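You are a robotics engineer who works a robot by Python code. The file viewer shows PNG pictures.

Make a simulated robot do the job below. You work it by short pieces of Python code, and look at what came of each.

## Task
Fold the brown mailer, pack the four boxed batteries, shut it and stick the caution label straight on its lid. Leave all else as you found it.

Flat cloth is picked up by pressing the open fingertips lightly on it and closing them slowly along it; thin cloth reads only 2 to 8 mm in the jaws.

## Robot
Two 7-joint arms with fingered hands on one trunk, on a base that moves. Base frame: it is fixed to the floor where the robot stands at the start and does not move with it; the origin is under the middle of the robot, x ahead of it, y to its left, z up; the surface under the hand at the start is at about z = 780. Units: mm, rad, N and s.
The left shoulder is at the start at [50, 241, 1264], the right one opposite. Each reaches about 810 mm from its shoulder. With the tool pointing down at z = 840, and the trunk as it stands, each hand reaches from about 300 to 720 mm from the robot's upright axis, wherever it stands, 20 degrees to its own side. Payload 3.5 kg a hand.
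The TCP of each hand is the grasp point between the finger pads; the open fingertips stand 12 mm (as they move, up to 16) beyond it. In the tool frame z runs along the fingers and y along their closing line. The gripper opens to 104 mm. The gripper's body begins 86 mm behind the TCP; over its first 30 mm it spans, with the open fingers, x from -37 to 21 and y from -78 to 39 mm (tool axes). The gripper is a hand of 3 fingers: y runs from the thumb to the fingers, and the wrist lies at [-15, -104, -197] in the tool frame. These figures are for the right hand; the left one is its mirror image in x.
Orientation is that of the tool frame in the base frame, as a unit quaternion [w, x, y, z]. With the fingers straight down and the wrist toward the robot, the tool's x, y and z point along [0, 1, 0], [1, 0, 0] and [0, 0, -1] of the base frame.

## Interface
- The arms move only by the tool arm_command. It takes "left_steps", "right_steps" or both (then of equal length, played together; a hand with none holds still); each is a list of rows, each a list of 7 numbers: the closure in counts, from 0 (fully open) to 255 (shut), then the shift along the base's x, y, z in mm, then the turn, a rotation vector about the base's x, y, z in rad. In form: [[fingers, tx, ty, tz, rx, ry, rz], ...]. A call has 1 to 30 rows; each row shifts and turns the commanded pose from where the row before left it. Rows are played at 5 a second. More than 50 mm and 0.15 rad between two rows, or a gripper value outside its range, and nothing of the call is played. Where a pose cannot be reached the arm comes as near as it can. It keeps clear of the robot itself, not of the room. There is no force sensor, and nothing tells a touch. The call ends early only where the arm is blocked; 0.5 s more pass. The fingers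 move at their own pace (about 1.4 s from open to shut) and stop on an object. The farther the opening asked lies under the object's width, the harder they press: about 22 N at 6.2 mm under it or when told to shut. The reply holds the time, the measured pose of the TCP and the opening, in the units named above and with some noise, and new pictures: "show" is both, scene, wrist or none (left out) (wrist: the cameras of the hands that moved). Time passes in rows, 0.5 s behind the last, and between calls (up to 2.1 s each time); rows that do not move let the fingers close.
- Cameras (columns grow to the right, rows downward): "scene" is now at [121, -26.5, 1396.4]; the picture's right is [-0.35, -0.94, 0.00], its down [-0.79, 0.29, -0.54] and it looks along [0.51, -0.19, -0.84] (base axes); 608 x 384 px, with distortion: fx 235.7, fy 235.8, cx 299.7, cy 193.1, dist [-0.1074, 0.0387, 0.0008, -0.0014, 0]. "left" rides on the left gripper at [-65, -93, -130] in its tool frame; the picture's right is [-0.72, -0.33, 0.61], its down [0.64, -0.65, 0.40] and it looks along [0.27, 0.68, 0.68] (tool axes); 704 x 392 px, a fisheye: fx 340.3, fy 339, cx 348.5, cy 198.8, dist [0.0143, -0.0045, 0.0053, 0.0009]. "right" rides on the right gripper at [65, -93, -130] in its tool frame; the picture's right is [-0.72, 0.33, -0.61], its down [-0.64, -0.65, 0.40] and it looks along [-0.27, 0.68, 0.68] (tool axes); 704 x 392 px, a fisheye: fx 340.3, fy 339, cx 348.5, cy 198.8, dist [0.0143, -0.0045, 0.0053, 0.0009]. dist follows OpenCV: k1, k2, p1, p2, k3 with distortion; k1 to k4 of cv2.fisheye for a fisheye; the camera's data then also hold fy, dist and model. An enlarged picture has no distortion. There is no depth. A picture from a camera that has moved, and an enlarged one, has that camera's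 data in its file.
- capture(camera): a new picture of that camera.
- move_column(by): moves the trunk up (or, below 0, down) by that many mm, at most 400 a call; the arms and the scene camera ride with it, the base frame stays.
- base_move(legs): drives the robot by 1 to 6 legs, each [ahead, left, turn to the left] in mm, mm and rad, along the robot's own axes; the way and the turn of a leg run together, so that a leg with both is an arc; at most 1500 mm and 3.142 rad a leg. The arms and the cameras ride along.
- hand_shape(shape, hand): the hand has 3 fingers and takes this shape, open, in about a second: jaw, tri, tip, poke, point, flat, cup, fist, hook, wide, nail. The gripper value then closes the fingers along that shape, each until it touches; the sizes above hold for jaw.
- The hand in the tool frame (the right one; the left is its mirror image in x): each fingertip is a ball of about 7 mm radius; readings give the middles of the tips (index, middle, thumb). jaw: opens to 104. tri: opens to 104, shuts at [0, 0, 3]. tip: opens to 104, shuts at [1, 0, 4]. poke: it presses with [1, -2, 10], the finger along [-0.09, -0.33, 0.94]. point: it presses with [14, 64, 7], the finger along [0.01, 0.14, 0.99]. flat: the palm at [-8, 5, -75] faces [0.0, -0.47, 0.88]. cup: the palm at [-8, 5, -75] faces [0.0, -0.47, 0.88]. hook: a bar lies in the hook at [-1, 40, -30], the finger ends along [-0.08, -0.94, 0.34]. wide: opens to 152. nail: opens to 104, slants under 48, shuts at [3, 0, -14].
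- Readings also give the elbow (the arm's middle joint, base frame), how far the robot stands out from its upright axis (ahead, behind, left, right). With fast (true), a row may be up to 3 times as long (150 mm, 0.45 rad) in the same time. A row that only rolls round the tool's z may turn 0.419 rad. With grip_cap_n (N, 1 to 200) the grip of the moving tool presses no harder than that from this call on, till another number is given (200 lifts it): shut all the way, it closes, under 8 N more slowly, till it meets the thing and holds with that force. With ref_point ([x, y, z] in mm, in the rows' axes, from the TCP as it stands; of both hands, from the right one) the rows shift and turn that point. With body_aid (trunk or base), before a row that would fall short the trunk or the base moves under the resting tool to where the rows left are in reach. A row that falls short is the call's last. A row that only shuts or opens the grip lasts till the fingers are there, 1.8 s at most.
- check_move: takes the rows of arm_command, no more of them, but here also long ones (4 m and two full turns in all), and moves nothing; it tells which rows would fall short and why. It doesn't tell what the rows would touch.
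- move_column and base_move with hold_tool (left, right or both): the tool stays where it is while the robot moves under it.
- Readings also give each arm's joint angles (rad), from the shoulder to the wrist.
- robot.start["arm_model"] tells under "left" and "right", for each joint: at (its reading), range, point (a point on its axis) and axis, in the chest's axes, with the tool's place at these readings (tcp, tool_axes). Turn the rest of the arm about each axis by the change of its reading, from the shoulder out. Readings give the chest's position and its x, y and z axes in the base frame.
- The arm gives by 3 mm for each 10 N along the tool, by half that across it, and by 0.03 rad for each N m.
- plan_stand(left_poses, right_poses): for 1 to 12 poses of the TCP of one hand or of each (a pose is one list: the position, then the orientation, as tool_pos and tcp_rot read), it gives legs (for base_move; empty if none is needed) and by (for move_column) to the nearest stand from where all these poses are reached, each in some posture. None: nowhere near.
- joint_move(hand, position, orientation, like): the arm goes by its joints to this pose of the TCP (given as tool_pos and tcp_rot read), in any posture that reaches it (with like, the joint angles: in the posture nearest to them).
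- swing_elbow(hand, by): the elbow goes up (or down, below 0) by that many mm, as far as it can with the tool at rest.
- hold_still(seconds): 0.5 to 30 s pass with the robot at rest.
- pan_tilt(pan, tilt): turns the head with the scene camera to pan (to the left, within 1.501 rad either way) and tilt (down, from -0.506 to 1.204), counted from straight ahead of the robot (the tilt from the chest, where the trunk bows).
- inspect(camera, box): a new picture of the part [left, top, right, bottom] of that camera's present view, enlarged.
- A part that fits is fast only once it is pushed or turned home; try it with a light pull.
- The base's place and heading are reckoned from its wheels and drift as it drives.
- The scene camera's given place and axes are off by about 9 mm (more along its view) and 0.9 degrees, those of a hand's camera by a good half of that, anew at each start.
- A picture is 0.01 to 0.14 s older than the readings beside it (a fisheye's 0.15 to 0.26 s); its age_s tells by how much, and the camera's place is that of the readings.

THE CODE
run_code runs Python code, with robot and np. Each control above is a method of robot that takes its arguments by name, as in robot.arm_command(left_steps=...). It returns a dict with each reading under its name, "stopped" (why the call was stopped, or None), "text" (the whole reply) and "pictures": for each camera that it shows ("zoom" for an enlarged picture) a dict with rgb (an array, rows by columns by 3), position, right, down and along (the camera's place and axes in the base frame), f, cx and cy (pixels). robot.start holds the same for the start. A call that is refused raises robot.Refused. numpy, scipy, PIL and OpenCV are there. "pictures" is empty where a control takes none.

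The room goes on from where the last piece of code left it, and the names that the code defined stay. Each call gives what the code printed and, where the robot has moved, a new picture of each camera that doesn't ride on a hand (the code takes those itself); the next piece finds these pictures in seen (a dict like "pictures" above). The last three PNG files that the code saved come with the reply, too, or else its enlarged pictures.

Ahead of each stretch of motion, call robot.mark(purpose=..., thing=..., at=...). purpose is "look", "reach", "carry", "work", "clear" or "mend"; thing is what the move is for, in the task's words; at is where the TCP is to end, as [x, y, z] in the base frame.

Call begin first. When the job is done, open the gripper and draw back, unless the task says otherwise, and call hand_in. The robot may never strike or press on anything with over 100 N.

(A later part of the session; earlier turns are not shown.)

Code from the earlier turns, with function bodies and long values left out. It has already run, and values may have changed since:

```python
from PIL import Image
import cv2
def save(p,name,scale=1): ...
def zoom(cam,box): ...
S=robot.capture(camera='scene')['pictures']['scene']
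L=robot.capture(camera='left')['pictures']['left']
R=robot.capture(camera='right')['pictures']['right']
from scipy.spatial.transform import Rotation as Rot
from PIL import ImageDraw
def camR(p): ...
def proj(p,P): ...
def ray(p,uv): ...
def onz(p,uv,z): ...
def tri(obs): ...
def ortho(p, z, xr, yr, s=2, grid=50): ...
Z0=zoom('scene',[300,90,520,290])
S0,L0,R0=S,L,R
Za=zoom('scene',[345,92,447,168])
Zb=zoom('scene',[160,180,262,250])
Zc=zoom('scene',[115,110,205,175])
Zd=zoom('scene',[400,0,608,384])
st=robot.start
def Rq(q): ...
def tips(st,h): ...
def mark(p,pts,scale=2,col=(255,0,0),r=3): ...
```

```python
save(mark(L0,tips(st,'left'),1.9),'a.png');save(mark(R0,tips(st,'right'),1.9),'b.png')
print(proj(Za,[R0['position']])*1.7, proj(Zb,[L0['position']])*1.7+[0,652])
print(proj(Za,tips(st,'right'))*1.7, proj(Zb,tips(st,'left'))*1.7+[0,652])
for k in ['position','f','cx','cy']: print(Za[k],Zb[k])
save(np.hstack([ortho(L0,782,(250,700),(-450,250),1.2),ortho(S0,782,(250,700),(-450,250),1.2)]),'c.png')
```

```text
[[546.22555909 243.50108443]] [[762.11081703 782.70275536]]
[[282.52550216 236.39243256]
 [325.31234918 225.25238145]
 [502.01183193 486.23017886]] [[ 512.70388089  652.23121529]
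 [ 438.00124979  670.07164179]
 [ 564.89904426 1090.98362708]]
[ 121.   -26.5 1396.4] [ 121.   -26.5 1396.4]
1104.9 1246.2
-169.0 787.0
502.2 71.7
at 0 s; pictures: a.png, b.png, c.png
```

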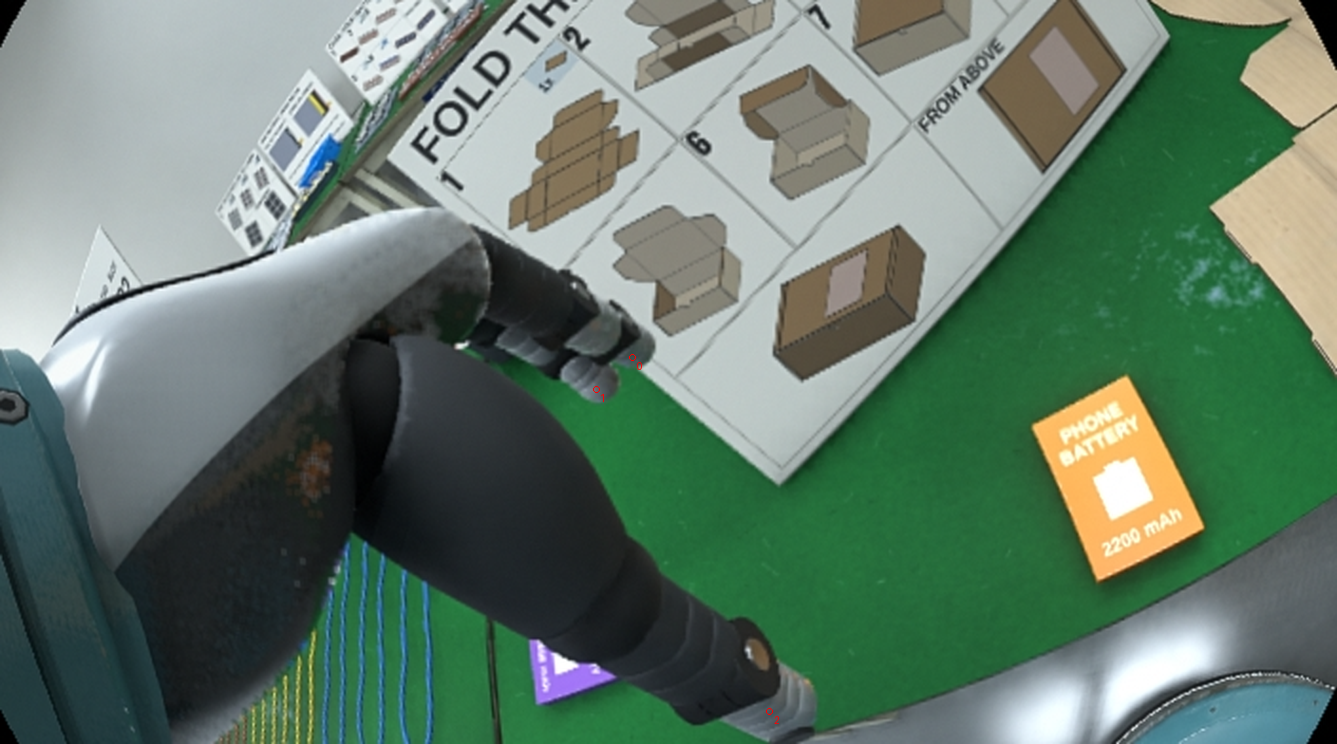

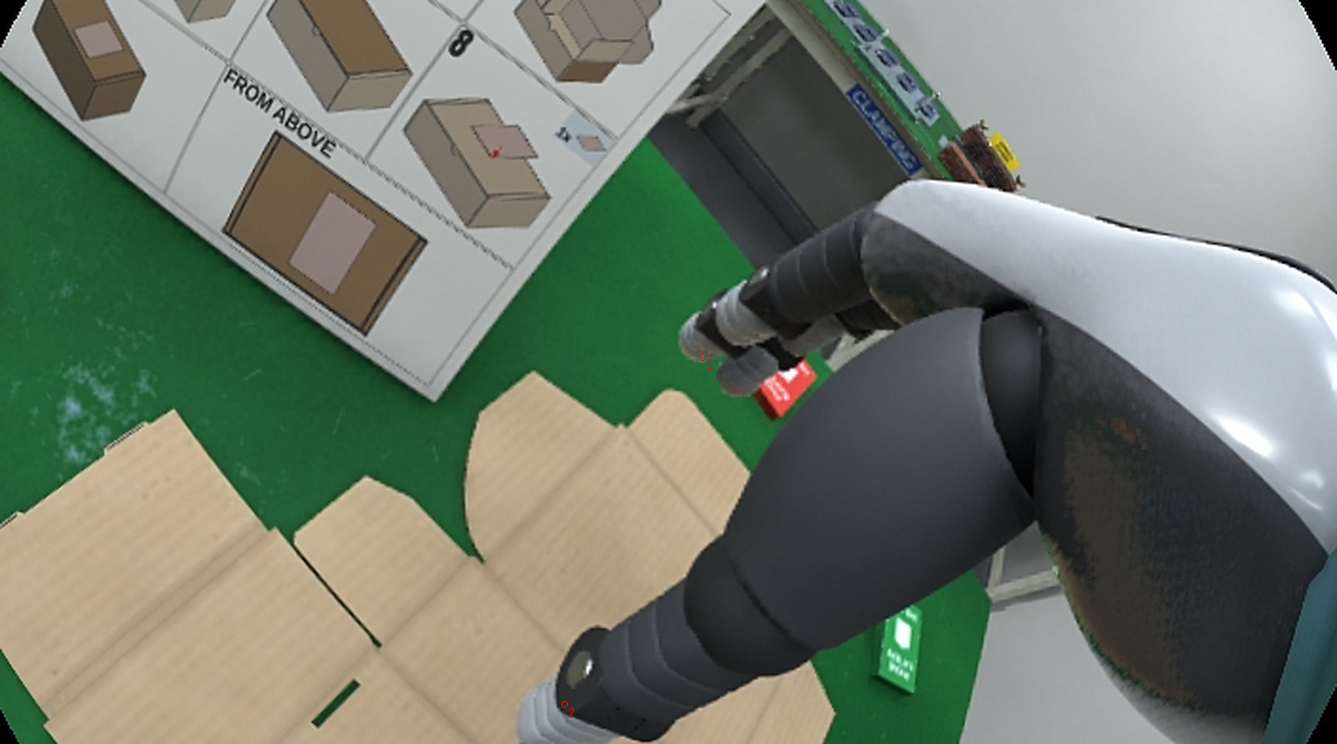

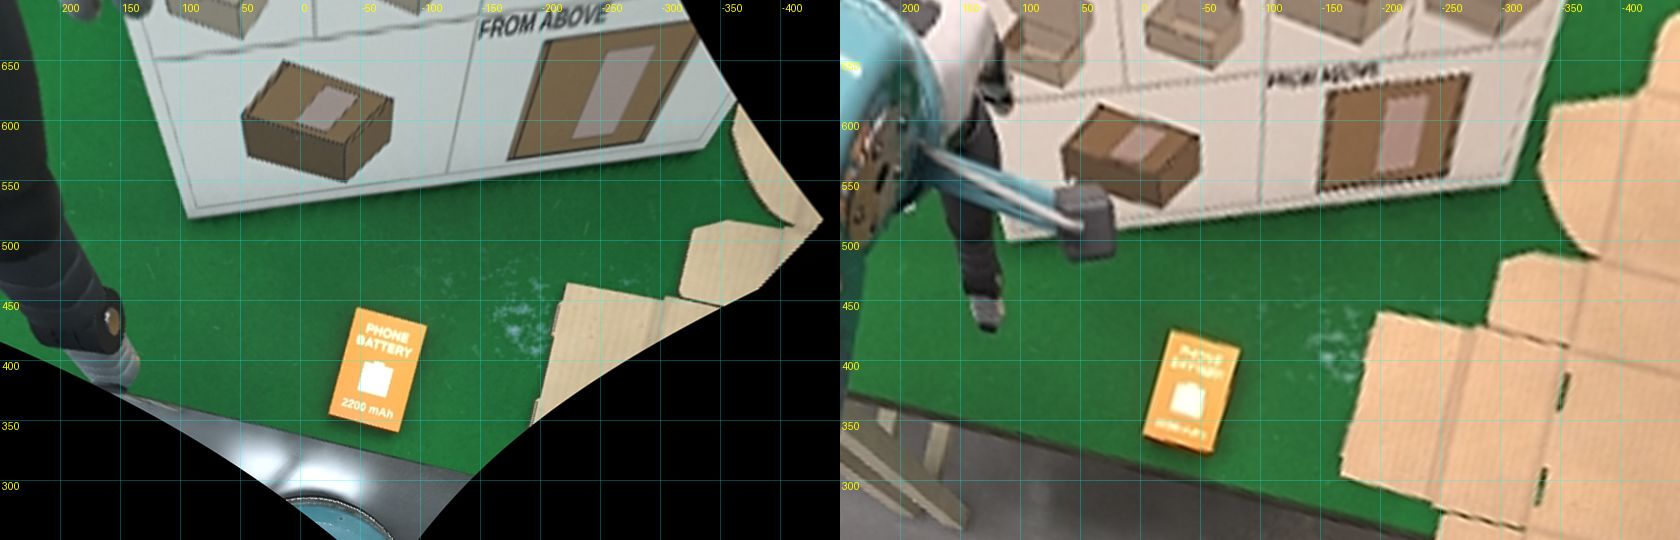

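```python
for nm,uv,z in [('far table corner',(500,12.5),780),('floor corner',(415,76),0),('baseboard',(428,88),0),('floor by the elbow',(522,290),0),('table right edge',(466,180),780),('table right edge',(451,128),780),('leg',(408,277),0)]:
    print(nm,onz(S0,uv,z).round())
print(onz(R0,(990/1.9,600/1.9),780).round(),onz(R0,(965/1.9,735/1.9),780).round())
Ze=zoom('scene',[450,230,600,330]);Zf=zoom('scene',[390,30,490,110])
save(Ze,'a.png',1.5);save(Zf,'b.png',1.5)
```

```text
far table corner [ 1440. -2053.   780.]
floor corner [ 1965. -2075.     0.]
baseboard [ 1728. -2069.    -0.]
floor by the elbow [ -136. -1339.     0.]
table right edge [ 345. -712.  780.]
table right edge [ 572. -841.  780.]
leg [ 188. -733.    0.]
[ 810. -982.  780.] [ 614. -947.  780.]
at 0 s; pictures: a.png, b.png
```

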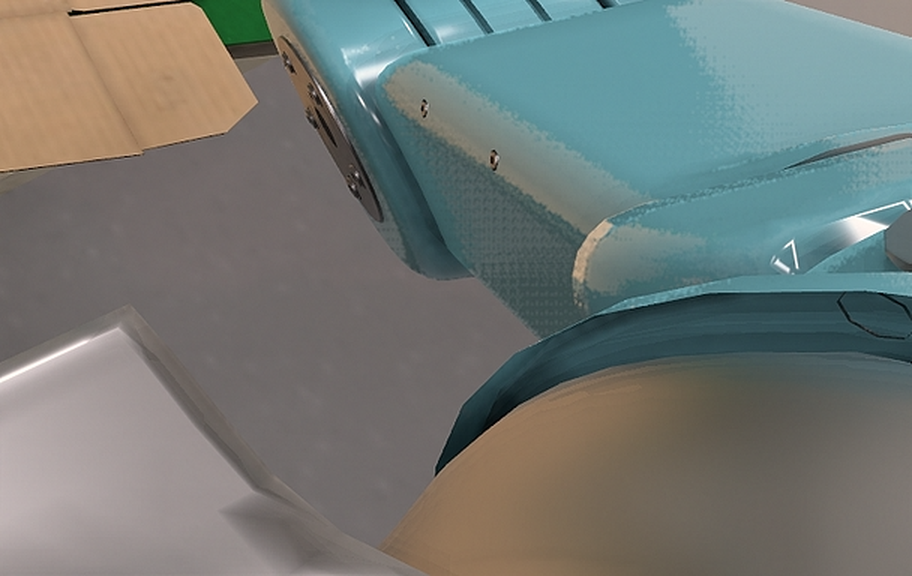

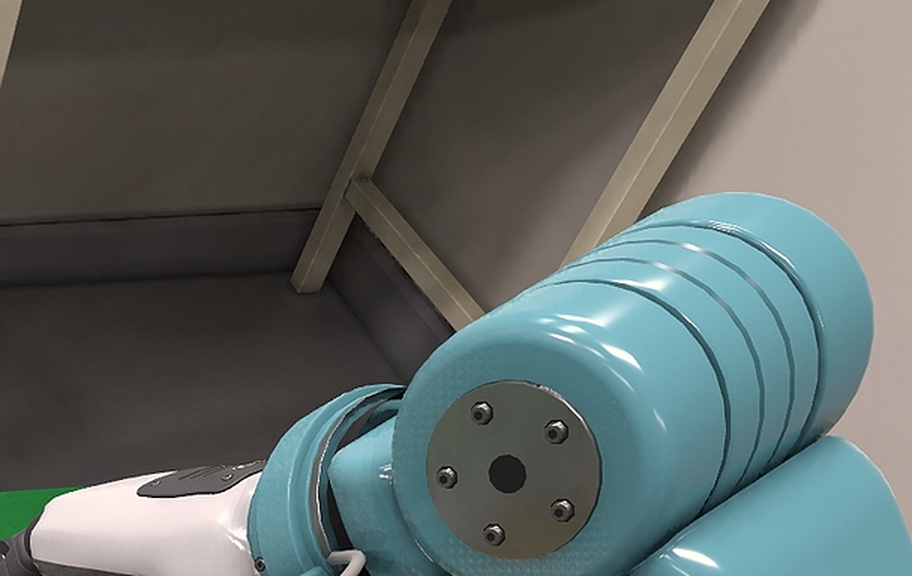

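```python
robot.mark(purpose='look',thing='floor to the right of the robot',at=list(st['right_tool_pos']))
r=robot.pan_tilt(pan=-1.45,tilt=0.95)
print(r['text'])
S1=r['pictures']['scene']; st1=r
save(S1,'a.png',2)
save(ortho(S1,0,(-1200,800),(-1700,200),0.5,grid=200),'b.png')
```

```text
time_s: 1.7
left_tool_pos: [404.9, 61.2, 995.3]
left_tcp_rot: [0.0, 0.707, 0.707, 0.0]
left_opening: 103.6
left_shape: jaw
left_fingertips: [[-7.0, 57.9, 3.1], [10.4, 59.6, 4.1], [-0.6, -59.3, 2.3]]
left_joint angles: [0.424, -0.021, -0.651, 2.227, -0.218, -1.984, 0.536]
left_elbow: [170.8, 219.7, 990.9]
right_tool_pos: [456.9, -369.8, 1002.8]
right_tcp_rot: [0.0, 0.708, 0.707, 0.0]
right_opening: 103.7
right_shape: jaw
right_fingertips: [[4.9, 58.3, 3.3], [-11.3, 59.1, 4.1], [0.3, -59.1, 2.4]]
right_joint angles: [0.284, 0.716, 0.098, 2.096, 0.682, -1.592, 0.269]
right_elbow: [122.3, -439.1, 1047.6]
trunk travel left (down, up): [-360.0, 394.0]
robot x, y, heading: [0.8, -2.2, -0.001]
stands out: [532.0, 240.0, 303.0, 513.0]
chest position: [30.6, 0.6, 1265.8]
chest axes: [[0.9964, 0.0, -0.0846], [0.0, 1.0, 0.0], [0.0846, 0.0, 0.9964]]
head pan, tilt: [-1.45, 0.948]
at 2 s; pictures: scene, a.png, b.png
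```

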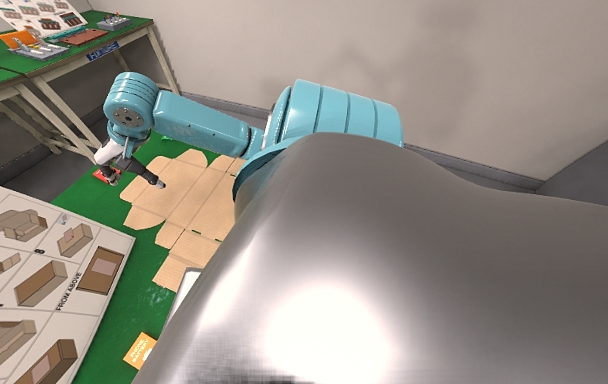

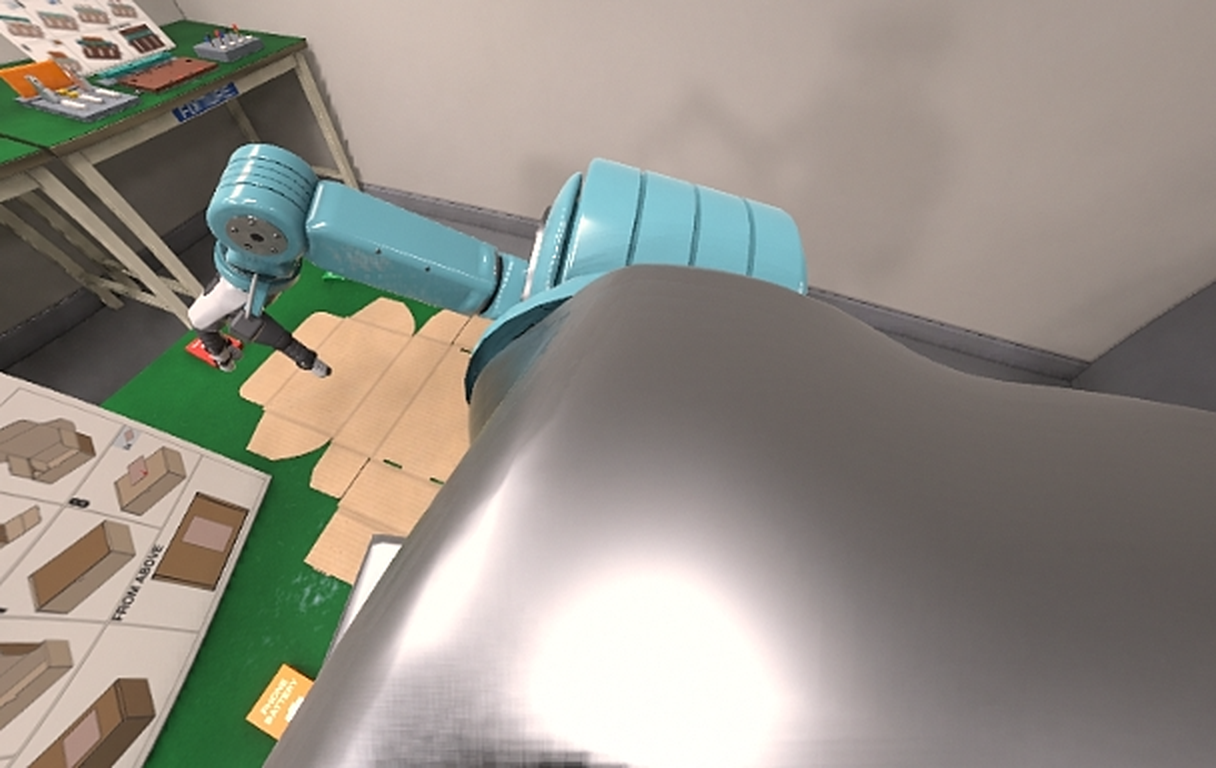

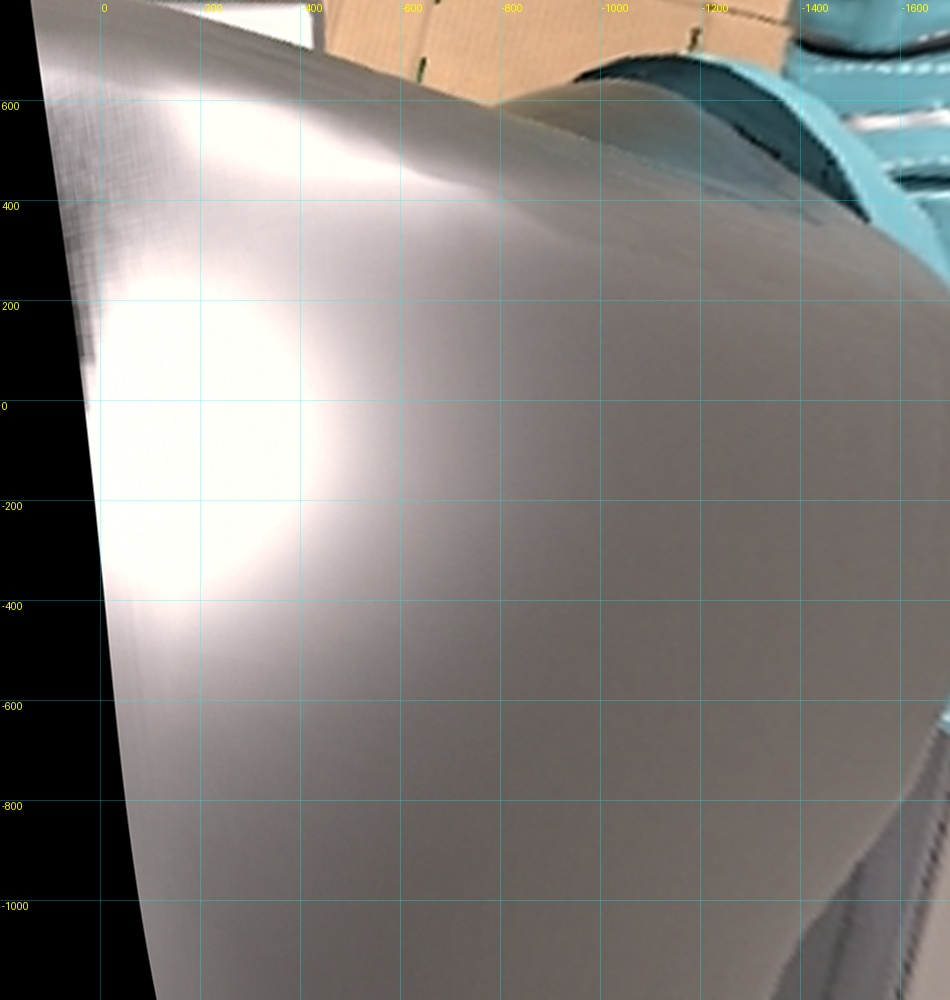

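```python
print(onz(S1,(536,192),0).round())
Zg=zoom('scene',[80,135,200,211]); Zh=zoom('scene',[100,220,220,296])
robot.mark(purpose='reach',thing='brown mailer',at=[170,-806,1003])
r=robot.pan_tilt(pan=0,tilt=0.95)
S2=r['pictures']['scene']; st2=r
Zi=zoom('scene',[385,110,505,186]); Zj=zoom('scene',[220,140,340,216]); Zk=zoom('scene',[350,180,520,340]); Zl=zoom('scene',[180,60,420,230])
r=robot.base_move(legs=[[-157,-363,-0.223]])
print(r['text'])
S3=r['pictures']['scene']; st3=r
save(S3,'a.png',2)
```

```text
[-1687. -1316.     0.]
time_s: 6.5
left_tool_pos: [204.8, -374.6, 995.0]
left_tcp_rot: [0.0, 0.779, 0.627, 0.0]
left_opening: 103.6
left_shape: jaw
left_fingertips: [[-7.0, 57.9, 3.1], [10.4, 59.6, 4.1], [-0.6, -59.3, 2.3]]
left_joint angles: [0.424, -0.021, -0.651, 2.227, -0.218, -1.984, 0.536]
left_elbow: [13.7, -172.4, 988.2]
right_tool_pos: [162.7, -806.2, 1002.0]
right_tcp_rot: [0.0, 0.78, 0.626, 0.001]
right_opening: 103.7
right_shape: jaw
right_fingertips: [[4.9, 58.3, 3.3], [-11.3, 59.1, 4.1], [0.3, -59.1, 2.4]]
right_joint angles: [0.286, 0.716, 0.098, 2.096, 0.682, -1.592, 0.269]
right_elbow: [-177.2, -802.7, 1048.8]
trunk travel left (down, up): [-360.0, 394.0]
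robot x, y, heading: [-202.0, -344.3, -0.217]
stands out: [532.0, 240.0, 303.0, 513.0]
chest position: [-172.8, -354.5, 1265.2]
chest axes: [[0.9728, -0.2159, -0.0844], [0.2167, 0.9762, 0.0004], [0.0823, -0.0187, 0.9964]]
head pan, tilt: [-0.002, 0.948]
at 6 s; pictures: scene, a.png
```

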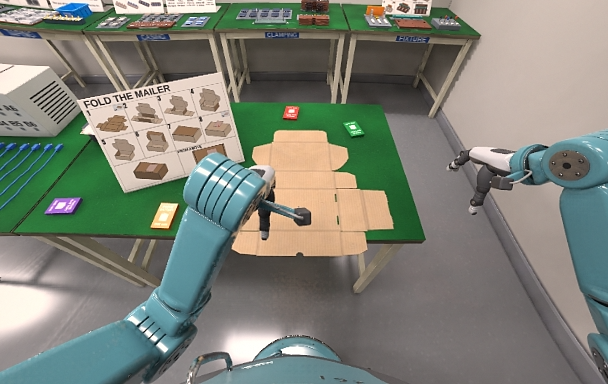

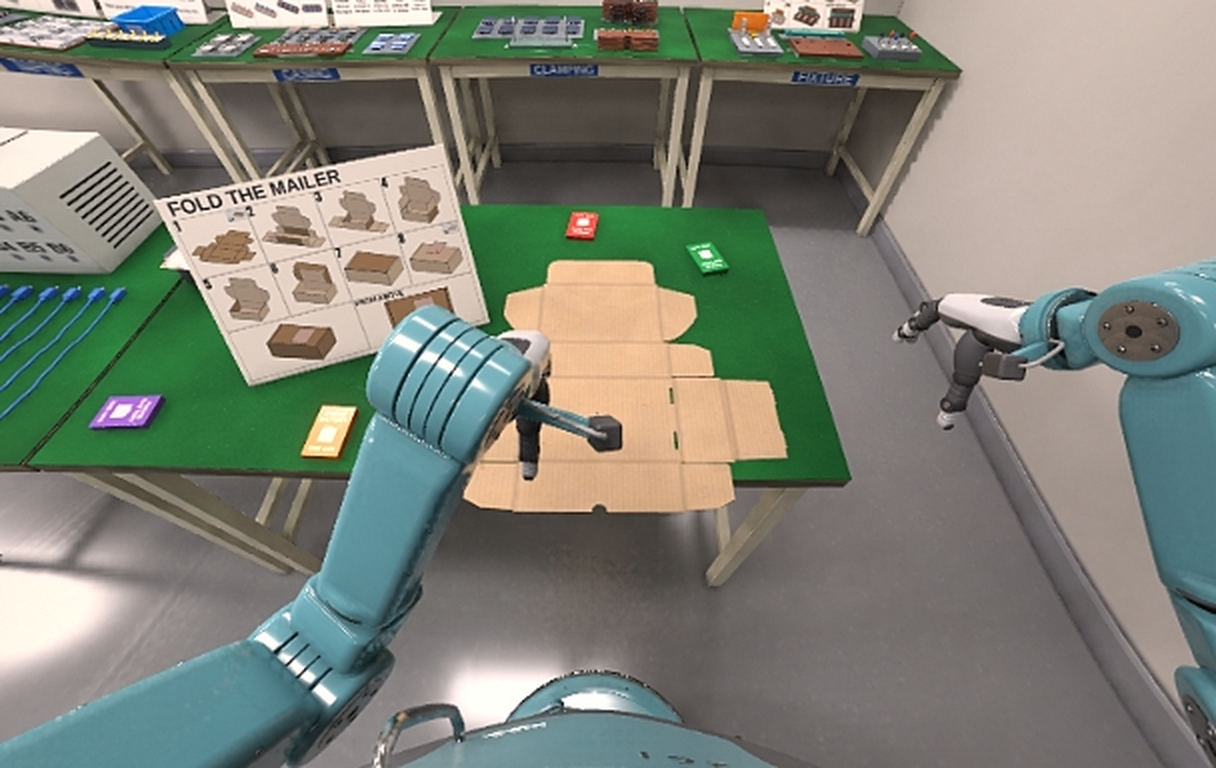

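```python
L3=robot.capture(camera='left')['pictures']['left']
R3=robot.capture(camera='right')['pictures']['right']
Zm=zoom('scene',[225,120,405,265]); Zn=zoom('scene',[435,135,555,221]); Zo=zoom('scene',[230,175,350,255])
save(L3,'a.png',1.9);save(R3,'b.png',1.9);save(Zm,'c.png',2.2)
```

```text
at 6 s; pictures: a.png, b.png, c.png
```

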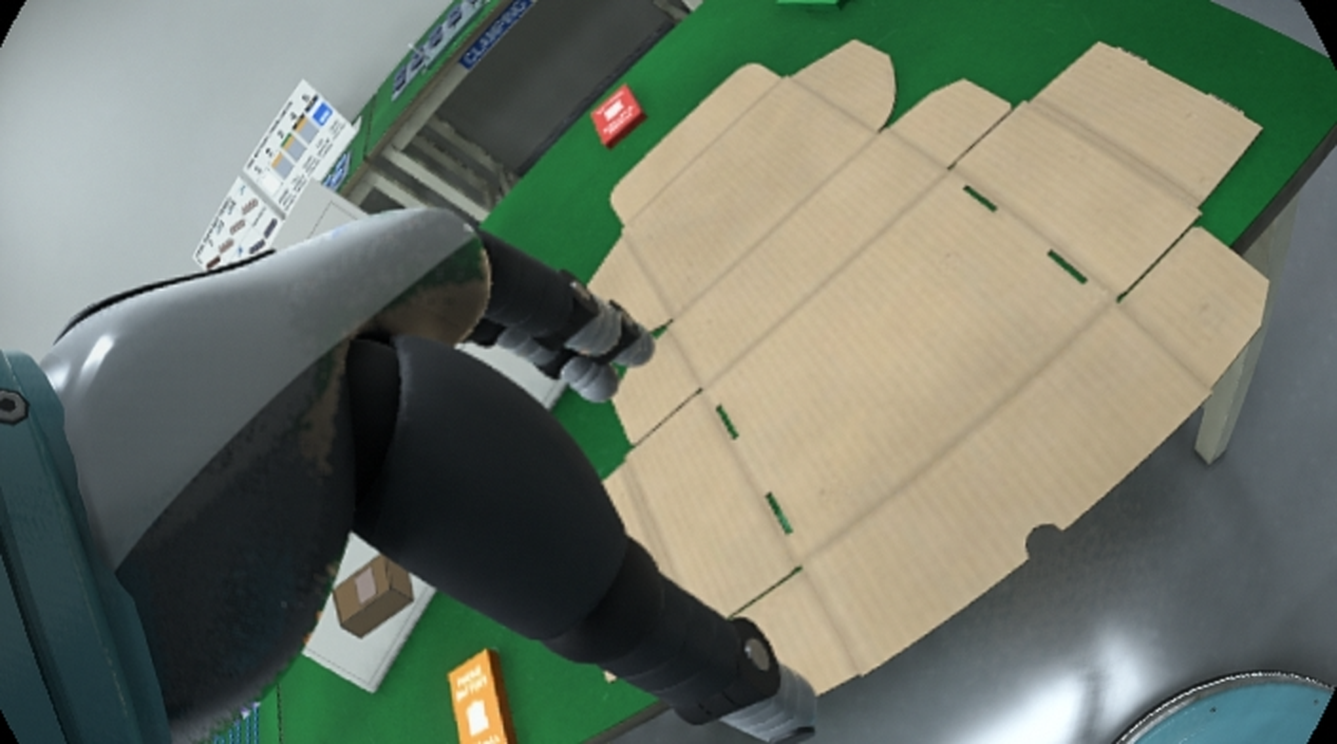

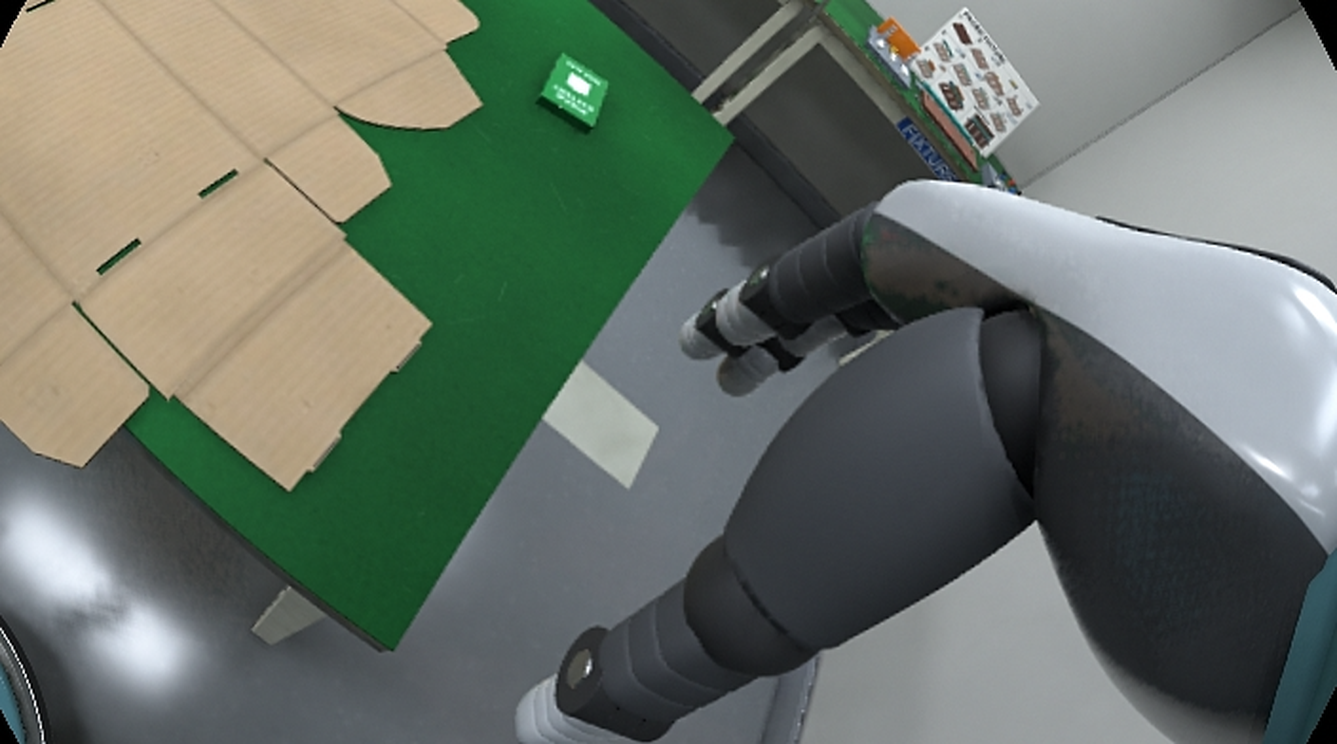

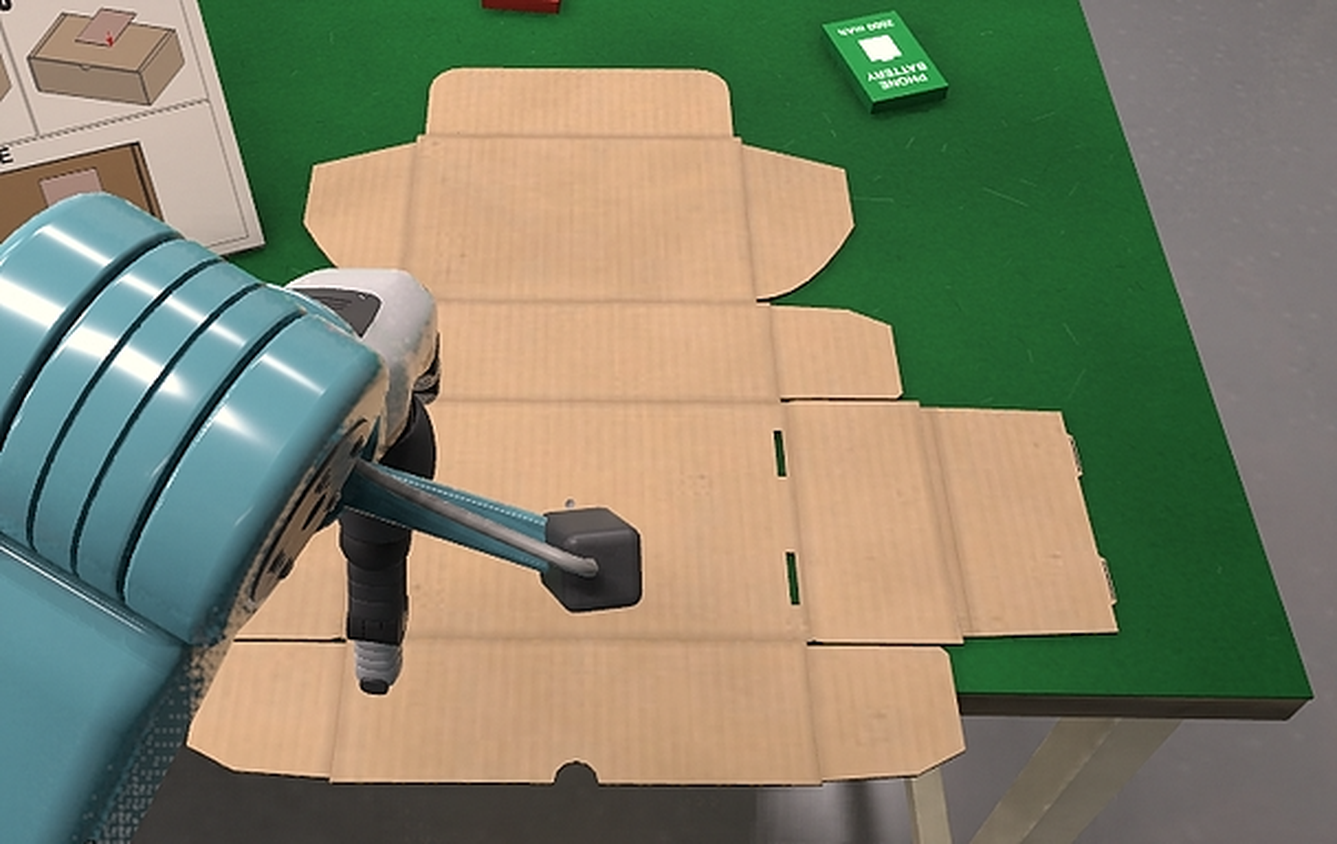

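```python
def crop_at(p,P,half=60,scale=3):
    uv=proj(p,P)[0]; x0=int(uv[0])-half; y0=int(uv[1])-half
    I=Image.fromarray(p['rgb']).crop((x0,y0,x0+2*half,y0+2*half)).resize((2*half*scale,2*half*scale),Image.BICUBIC)
    D=ImageDraw.Draw(I,'RGBA')
    for x in range((x0//10+1)*10,x0+2*half,10):
        X=(x-x0+.5)*scale; D.line([(X,0),(X,I.height)],fill=(0,255,255,50 if x%20 else 90))
        if x%20==0:D.text((X+1,0),str(x),fill=(255,255,0))
    for y in range((y0//10+1)*10,y0+2*half,10):
        Y=(y-y0+.5)*scale; D.line([(0,Y),(I.width,Y)],fill=(0,255,255,50 if y%20 else 90))
        if y%20==0:D.text((0,Y),str(y),fill=(255,255,0))
    return np.array(I)
def tile(ims,n):
    h=max(i.shape[0] for i in ims);w=max(i.shape[1] for i in ims)
    out=np.zeros((h*((len(ims)+n-1)//n),w*n,3),np.uint8)
    for k,i in enumerate(ims): out[(k//n)*h:(k//n)*h+i.shape[0],(k%n)*w:(k%n)*w+i.shape[1]]=i
    return out
dn=np.array([-12,3,-12])
ims=[crop_at(p,tips(s,h)[i]+dn) for p,s,h,i in [(Za,st,'right',0),(Za,st,'right',2),(Zb,st,'left',2),(Zg,st1,'right',0),(Zg,st1,'right',2),(Zi,st2,'right',0),(Zi,st2,'right',2),(Zn,st3,'right',0),(Zn,st3,'right',2),(Zo,st3,'left',2)]]
save(tile(ims,4),'a.png')
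ims=[crop_at(p,tips(st,h)[i],30,6) for p,h,i in [(L0,'left',0),(L0,'left',2),(R0,'right',0),(R0,'right',2)]]
save(tile(ims,4),'b.png')
save(Z0,'c.png',2.2)
```

```text
at 6 s; pictures: a.png, b.png, c.png
```

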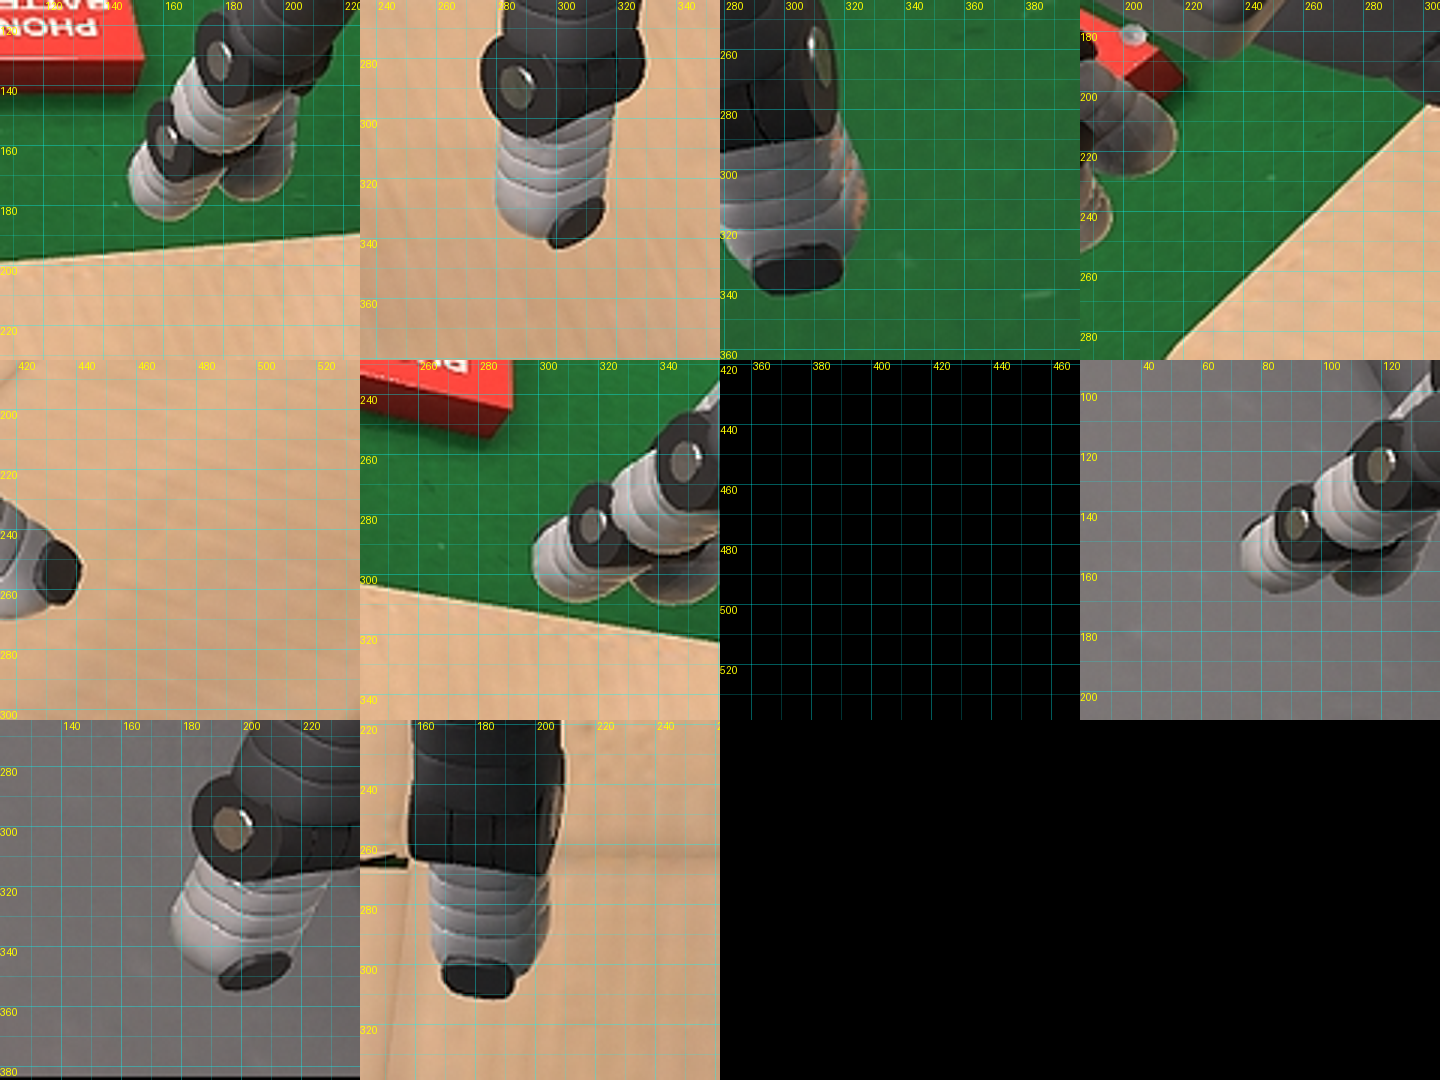

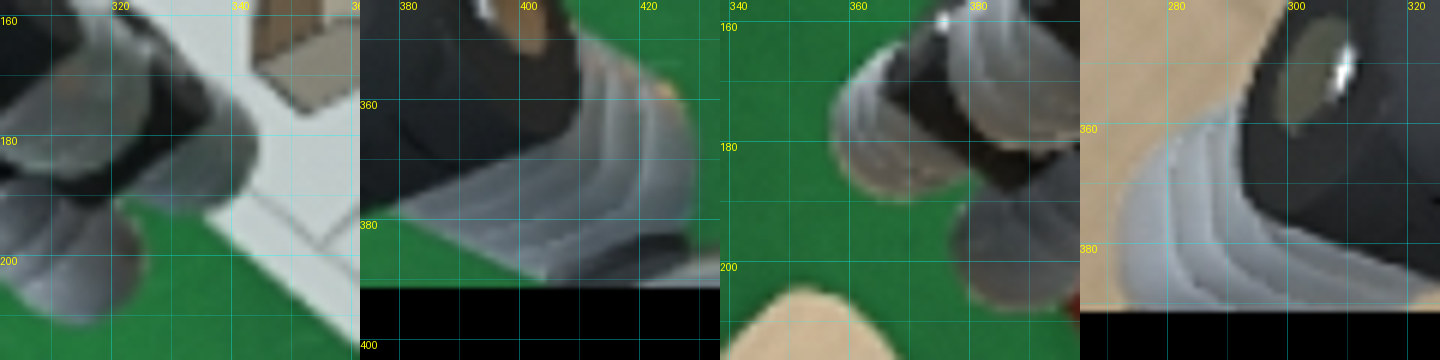

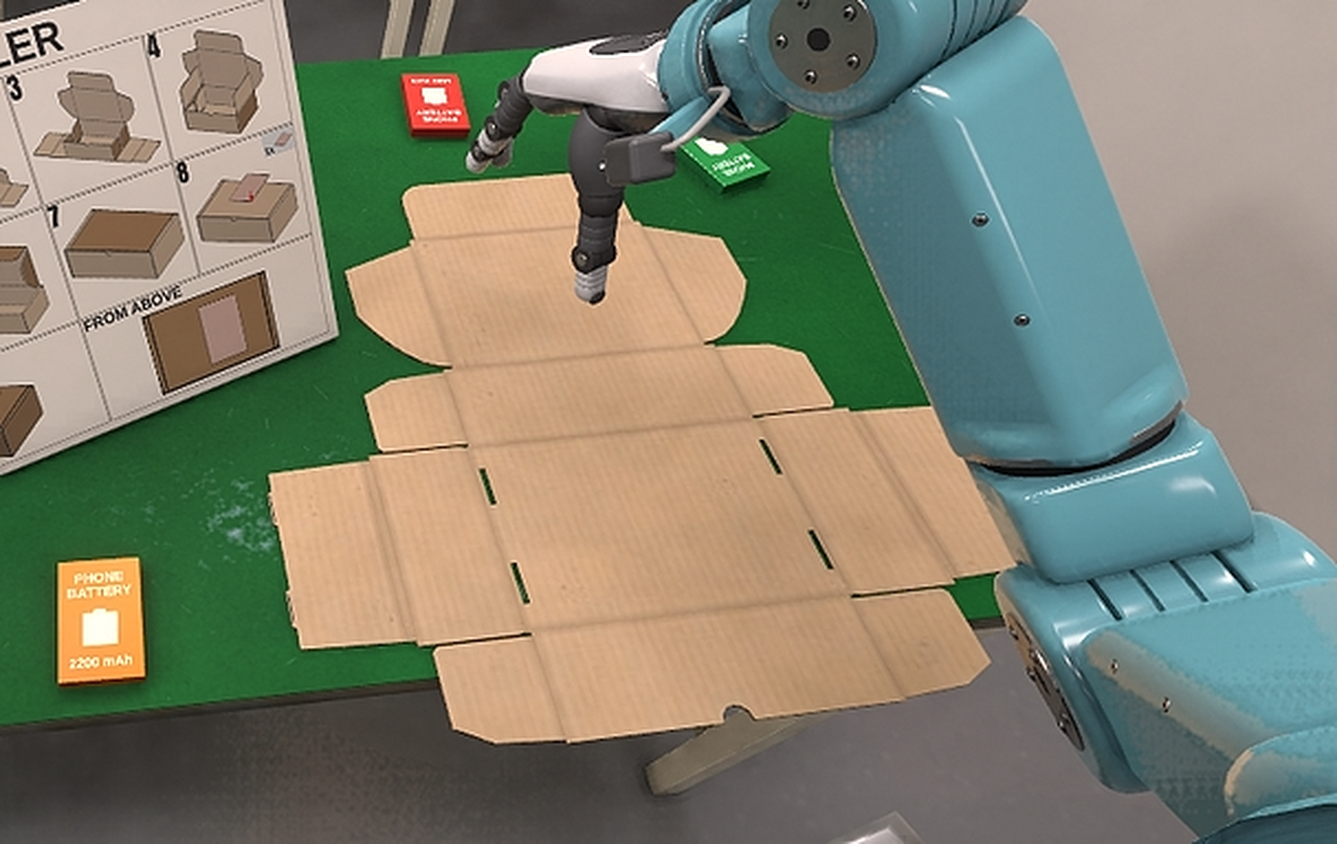

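```python
from scipy.optimize import least_squares
CAL={'scene':np.zeros(6),'left':np.zeros(6),'right':np.zeros(6)}
def cor(p,cam,c=None):
    c=CAL[cam] if c is None else c
    q=dict(p); Rm=camR(p)
    q['position']=np.array(p['position'],float)+c[:3]@Rm
    Rn=Rot.from_rotvec(c[3:]).as_matrix().T@Rm
    q['right'],q['down'],q['along']=Rn
    return q
def un(uv,s): return ((uv[0]+.5)/s-.5,(uv[1]+.5)/s-.5)
pics={'L3':(L3,'left',1.9,1),'R3':(R3,'right',1.9,1),'Zm':(Zm,'scene',2.2,1),'L0':(L0,'left',1.9,0),'R0':(R0,'right',1.9,0),'Z0':(Z0,'scene',2.2,0)}
F={
'RWf':dict(L3=(1101,41),R3=(432,324),Zm=(1060,412)),
'RWn':dict(L3=(1262,127),R3=(290,491),Zm=(1117,632)),
'sRF':dict(L3=(980,198),R3=(218,183),Zm=(780,454),Z0=(771,456)),
'sRN':dict(L3=(1067,267),R3=(118,257),Zm=(793,578),Z0=(820,549)),
'sLF':dict(L3=(727,422),R0=(336,703),Z0=(488,486)),
'sLN':dict(L3=(779,513),Z0=(521,583)),
'cRF':dict(L3=(949,168),R3=(265,159),Zm=(781,400),Z0=(753,416)),
'cRN':dict(L3=(1118,301),R3=(74,302),Zm=(807,643),Z0=(852,597)),
'cLF':dict(L3=(702,390),R0=(381,647),Z0=(468,446)),
'cLN':dict(L3=(801,568),Z0=(531,634)),
'eRB':dict(L3=(963,79),R3=(391,185),Zm=(892,326),Z0=(803,352)),
'dR':dict(L3=(855,40),R3=(482,104),Zm=(846,170),Z0=(723,239)),
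'eRF1':dict(L3=(1269,281),R3=(82,468),Zm=(965,749),Z0=(991,661)),
'eRF2':dict(L3=(1262,322),R3=(37,453),Zm=(918,776),Z0=(972,683)),
'fR':dict(L3=(1212,392),Zm=(821,784),Z0=(908,699)),
'fL':dict(L3=(862,677),Zm=(330,781),Z0=(567,742)),
'LWf':dict(L0=(1210,207),R0=(175,409),Z0=(268,474)),
'eLB':dict(L0=(1240,78),R0=(366,476),Z0=(364,396)),
'dL':dict(R0=(533,372),Z0=(346,270),Zm=(314,165)),
'lidR':dict(L3=(789,75),R3=(447,46),Zm=(741,138),Z0=(640,222)),
'lidL':dict(L3=(622,229),R0=(620,425),Zm=(417,137),Z0=(411,241)),
'LWn':dict(Z0=(301,649)),
'*bBR':dict(L0=(1169,37),R0=(436,402),Z0=(338,335),Zm=(264,246)),
'*bBL':dict(L0=(780,485),L3=(374,691)),
'*tabR':dict(Zm=(1313,698),R3=(394,651)),
'*o1':dict(L0=(1032,426),Z0=(57,561),L3=(448,676)),
'*o2':dict(L0=(1129,376),Z0=(140,557),L3=(486,650)),
}
TIP=[(Za,'scene',st,'right',0,(161,172)),(Za,'scene',st,'right',1,(191,166)),(Za,'scene',st,'right',2,(298,324)),(Zb,'scene',st,'left',2,(302,319)),
(Zg,'scene',st1,'right',1,(204,214)),(Zg,'scene',st1,'right',2,(421,253)),(Zi,'scene',st2,'right',0,(313,294)),(Zi,'scene',st2,'right',1,(344,295)),
(Zn,'scene',st3,'right',0,(87,153)),(Zn,'scene',st3,'right',1,(118,154)),(Zn,'scene',st3,'right',2,(197,333)),(Zo,'scene',st3,'left',2,(184,289)),
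(L0,'left',st,'left',0,(332,182)),(L0,'left',st,'left',1,(313,200)),(L0,'left',st,'left',2,(412,371)),
(R0,'right',st,'right',0,(368,179)),(R0,'right',st,'right',1,(388,197)),(R0,'right',st,'right',2,(289,377))]
names=list(F)
def unpack(x):
    C={'scene':x[:6],'left':x[6:12],'right':x[12:18]}; od=x[18:21]; z=x[21]; X=x[22:].reshape(-1,3)
    return C,od,z,X
def res(x,verbose=False):
    C,od,z,X=unpack(x); out=[]
    cp={k:cor(v[0],v[1],C[v[1]]) for k,v in pics.items()}
    for n,P in zip(names,X):
        out.append([(P[2]-z)/(0.7 if n[0]!='*' else 30)])
        for k,uv in F[n].items():
            Q=P.copy()
            if pics[k][3]==0: Q[:2]=Rot.from_rotvec([0,0,od[2]]).apply(P)[:2]+od[:2]
            e=(proj(cp[k],Q)[0]-un(uv,pics[k][2]))/0.6
            if verbose and np.abs(e).max()>1.5: print(n,k,e.round(1))
            out.append(e)
    for p,cam,s,h,i,uv in TIP:
        P=tips(s,h)[i]; q=cor(p,cam,C[cam]); d=np.linalg.norm(P-q['position'])
        e=(proj(q,P)[0]-uv)*d/p['f']/1.2
        if verbose: print('tip',cam,h,i,(e*1.2).round(1))
        out.append(e)
    out+= [C['scene']/([9,9,12]+[.016]*3),C['left']/([4,4,5]+[.009]*3),C['right']/([4,4,5]+[.009]*3),od/[8,8,.02]]
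    return np.concatenate(out)
x0=np.concatenate([np.zeros(21),[782]]+[onz(pics[list(F[n])[0]][0],un(list(F[n].values())[0],pics[list(F[n])[0]][2]),782) for n in names])
sol=least_squares(res,x0,loss='soft_l1',x_scale='jac')
C,od,zb,X=unpack(sol.x); res(sol.x,True)
np.set_printoptions(suppress=True,precision=4,linewidth=160)
print(C,od,zb)
cov=np.linalg.inv(sol.jac.T@sol.jac); print(np.sqrt(np.diag(cov))[:22])
LM=dict(zip(names,X))
for n in names: print(n,LM[n].round(1))
CAL.update(C)
```

```text
RWf L3 [-1.6 -0.2]
eRF2 Zm [ 2.5 -1.2]
lidL L3 [-0.1  2.5]
*bBR Zm [ 0.3 -1.8]
tip scene right 0 [ 1.6 -0.8]
tip scene right 1 [-1.  -1.2]
tip scene right 2 [-2.  -0.4]
tip scene left 2 [ 1.2 -2.8]
tip scene right 1 [-0.1 -0.3]
tip scene right 2 [-0.3  0.9]
tip scene right 0 [ 0.7 -0. ]
tip scene right 1 [ 0.2 -0.6]
tip scene right 0 [-0.4  1.1]
tip scene right 1 [-2.8  0.5]
tip scene right 2 [-4.4  0.1]
tip scene left 2 [ 0.5 -1.1]
tip left left 0 [ 0.5 -0.1]
tip left left 1 [ 0.1 -0.2]
tip left left 2 [-0.7  1.3]
tip right right 0 [1.1 1.2]
tip right right 1 [0.5 1.1]
tip right right 2 [-0.5  1.7]
{'scene': array([  4.4964, -15.0931,  10.0354,   0.0059,   0.001 ,  -0.0061]), 'left': array([-0.2042,  2.6677,  6.4306, -0.0048, -0.0009,  0.0116]), 'right': array([ 1.6746,  2.6076, 15.366 , -0.0041, -0.0048, -0.0019])} [ 6.9461  0.0305 -0.0063] 778.2103295764293
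[1.3499 1.6192 0.6289 0.0028 0.0018 0.0011 0.9391 0.9727 1.9013 0.0026 0.0026 0.0021 1.1896 1.325  2.0661 0.003  0.005  0.0027 1.4882 1.9997 0.0018 3.1887]
RWf [ 332.2 -761.7  778.1]
RWn [ 193.3 -730.5  777.8]
sRF [ 339.1 -592.1  778.3]
sRN [ 259.2 -574.   778.1]
sLF [ 389.6 -366.5  778.4]
sLN [ 310.1 -349.2  778.3]
cRF [ 376.  -604.7  778. ]
cRN [ 220.9 -569.8  778.2]
cLF [ 427.8 -370.7  778.2]
cLN [ 273.4 -336.   778.2]
eRB [ 416.6 -687.6  777.9]
dR [ 552.5 -705.5  778.3]
eRF1 [ 149.  -627.3  778.1]
eRF2 [ 141.8 -601.8  778.3]
fR [ 147.4 -552.4  778.4]
fL [ 199.7 -320.1  778.1]
LWf [ 456.4 -210.2  778.3]
eLB [ 500.3 -312.8  778.4]
dL [ 631.8 -356.1  778.3]
lidR [ 597.2 -645.9  778.3]
lidL [ 645.8 -428.4  778.3]
LWn [ 317.6 -179.1  778.2]
*bBR [ 564.9 -317.9  779.4]
*bBL [510.4 101.3 779.1]
*tabR [ 139.3 -814.8  771.3]
*o1 [432.9 -36.3 789.1]
*o2 [417.  -93.1 789. ]
at 6 s; pictures: none, as the robot has not moved
```

```python
class Fr:
    def __init__(s,o,yaw): s.o=np.array(o,float); s.yaw=yaw; s.R=Rot.from_rotvec([0,0,yaw]).as_matrix()
    def w(s,P): return np.array(P,float)@s.R.T+s.o
    def l(s,P): return (np.array(P,float)-s.o)@s.R
B=Fr([324.5,-470.5,776],-0.2215)
def orthoF(p,fr,z,xr,yr,s=2,grid=20):
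    W=int((yr[1]-yr[0])*s);H=int((xr[1]-xr[0])*s)
    u,v=np.meshgrid(np.arange(W),np.arange(H))
    P=fr.w(np.stack([xr[1]-v/s,yr[1]-u/s,np.full(u.shape,z)],-1).reshape(-1,3))
    uv=proj(p,P).reshape(H,W,2).astype(np.float32)
    im=cv2.remap(p['rgb'],uv[...,0],uv[...,1],cv2.INTER_CUBIC)
    if grid:
        I=Image.fromarray(im);D=ImageDraw.Draw(I,'RGBA')
        for x in np.arange(np.ceil(xr[0]/grid)*grid,xr[1],grid):
            D.line([(0,(xr[1]-x)*s),(W,(xr[1]-x)*s)],fill=(0,255,255,50));D.text((2,(xr[1]-x)*s),str(int(x)),fill=(255,255,0))
        for y in np.arange(np.ceil(yr[0]/grid)*grid,yr[1],grid):
            D.line([((yr[1]-y)*s,0),((yr[1]-y)*s,H)],fill=(0,255,255,50));D.text(((yr[1]-y)*s+2,2),str(int(y)),fill=(255,255,0))
        im=np.array(I)
    return im
def cap(cam): return cor(robot.capture(camera=cam)['pictures'][cam],cam)
def zm(cam,box): return cor(zoom(cam,[int(round(b)) for b in box]),cam)
for n in names: print(n,B.l(LM[n]).round(1))
save(orthoF(cor(Zm,'scene'),B,2.2,(-170,400),(-310,220),2.2),'a.png')
Zr=zm('right',[0,60,260,270]); save(orthoF(Zr,B,2.2,(-120,170),(-300,-80),4,10),'b.png')
Zs=zm('right',[130,150,240,265]); save(Zs,'c.png',2)
```

```text
RWf [  71.5 -282.4    2.1]
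RWn [ -70.8 -282.5    1.8]
sRF [  40.9 -115.4    2.3]
sRN [ -41.  -115.3    2.1]
sLF [ 40.6 115.8   2.4]
sLN [-40.6 115.1   2.3]
cRF [  79.7 -119.6    2. ]
cRN [ -79.2 -119.6    2.2]
cLF [ 78.8 120.1   2.2]
cLN [-79.4 120.    2.2]
eRB [ 137.5 -191.6    1.9]
dR [ 274.  -179.2    2.3]
eRF1 [-136.8 -191.6    2.1]
eRF2 [-149.4 -168.3    2.3]
fR [-154.8 -118.8    2.4]
fL [-154.8  119.3    2.1]
LWf [ 71.5 282.9   2.3]
eLB [136.8 192.5   2.4]
dL [274.7 179.1   2.3]
lidR [ 304.6 -111.2    2.3]
lidL [304.2 111.6   2.3]
LWn [-70.7 282.7   2.2]
*bBR [201.  201.7   3.4]
*bBL [ 55.8 598.7   3.1]
*tabR [-105.  -376.6   -4.7]
*o1 [ 10.3 447.4  13.1]
*o2 [  7.4 388.5  13. ]
at 6 s; pictures: a.png, b.png, c.png
```

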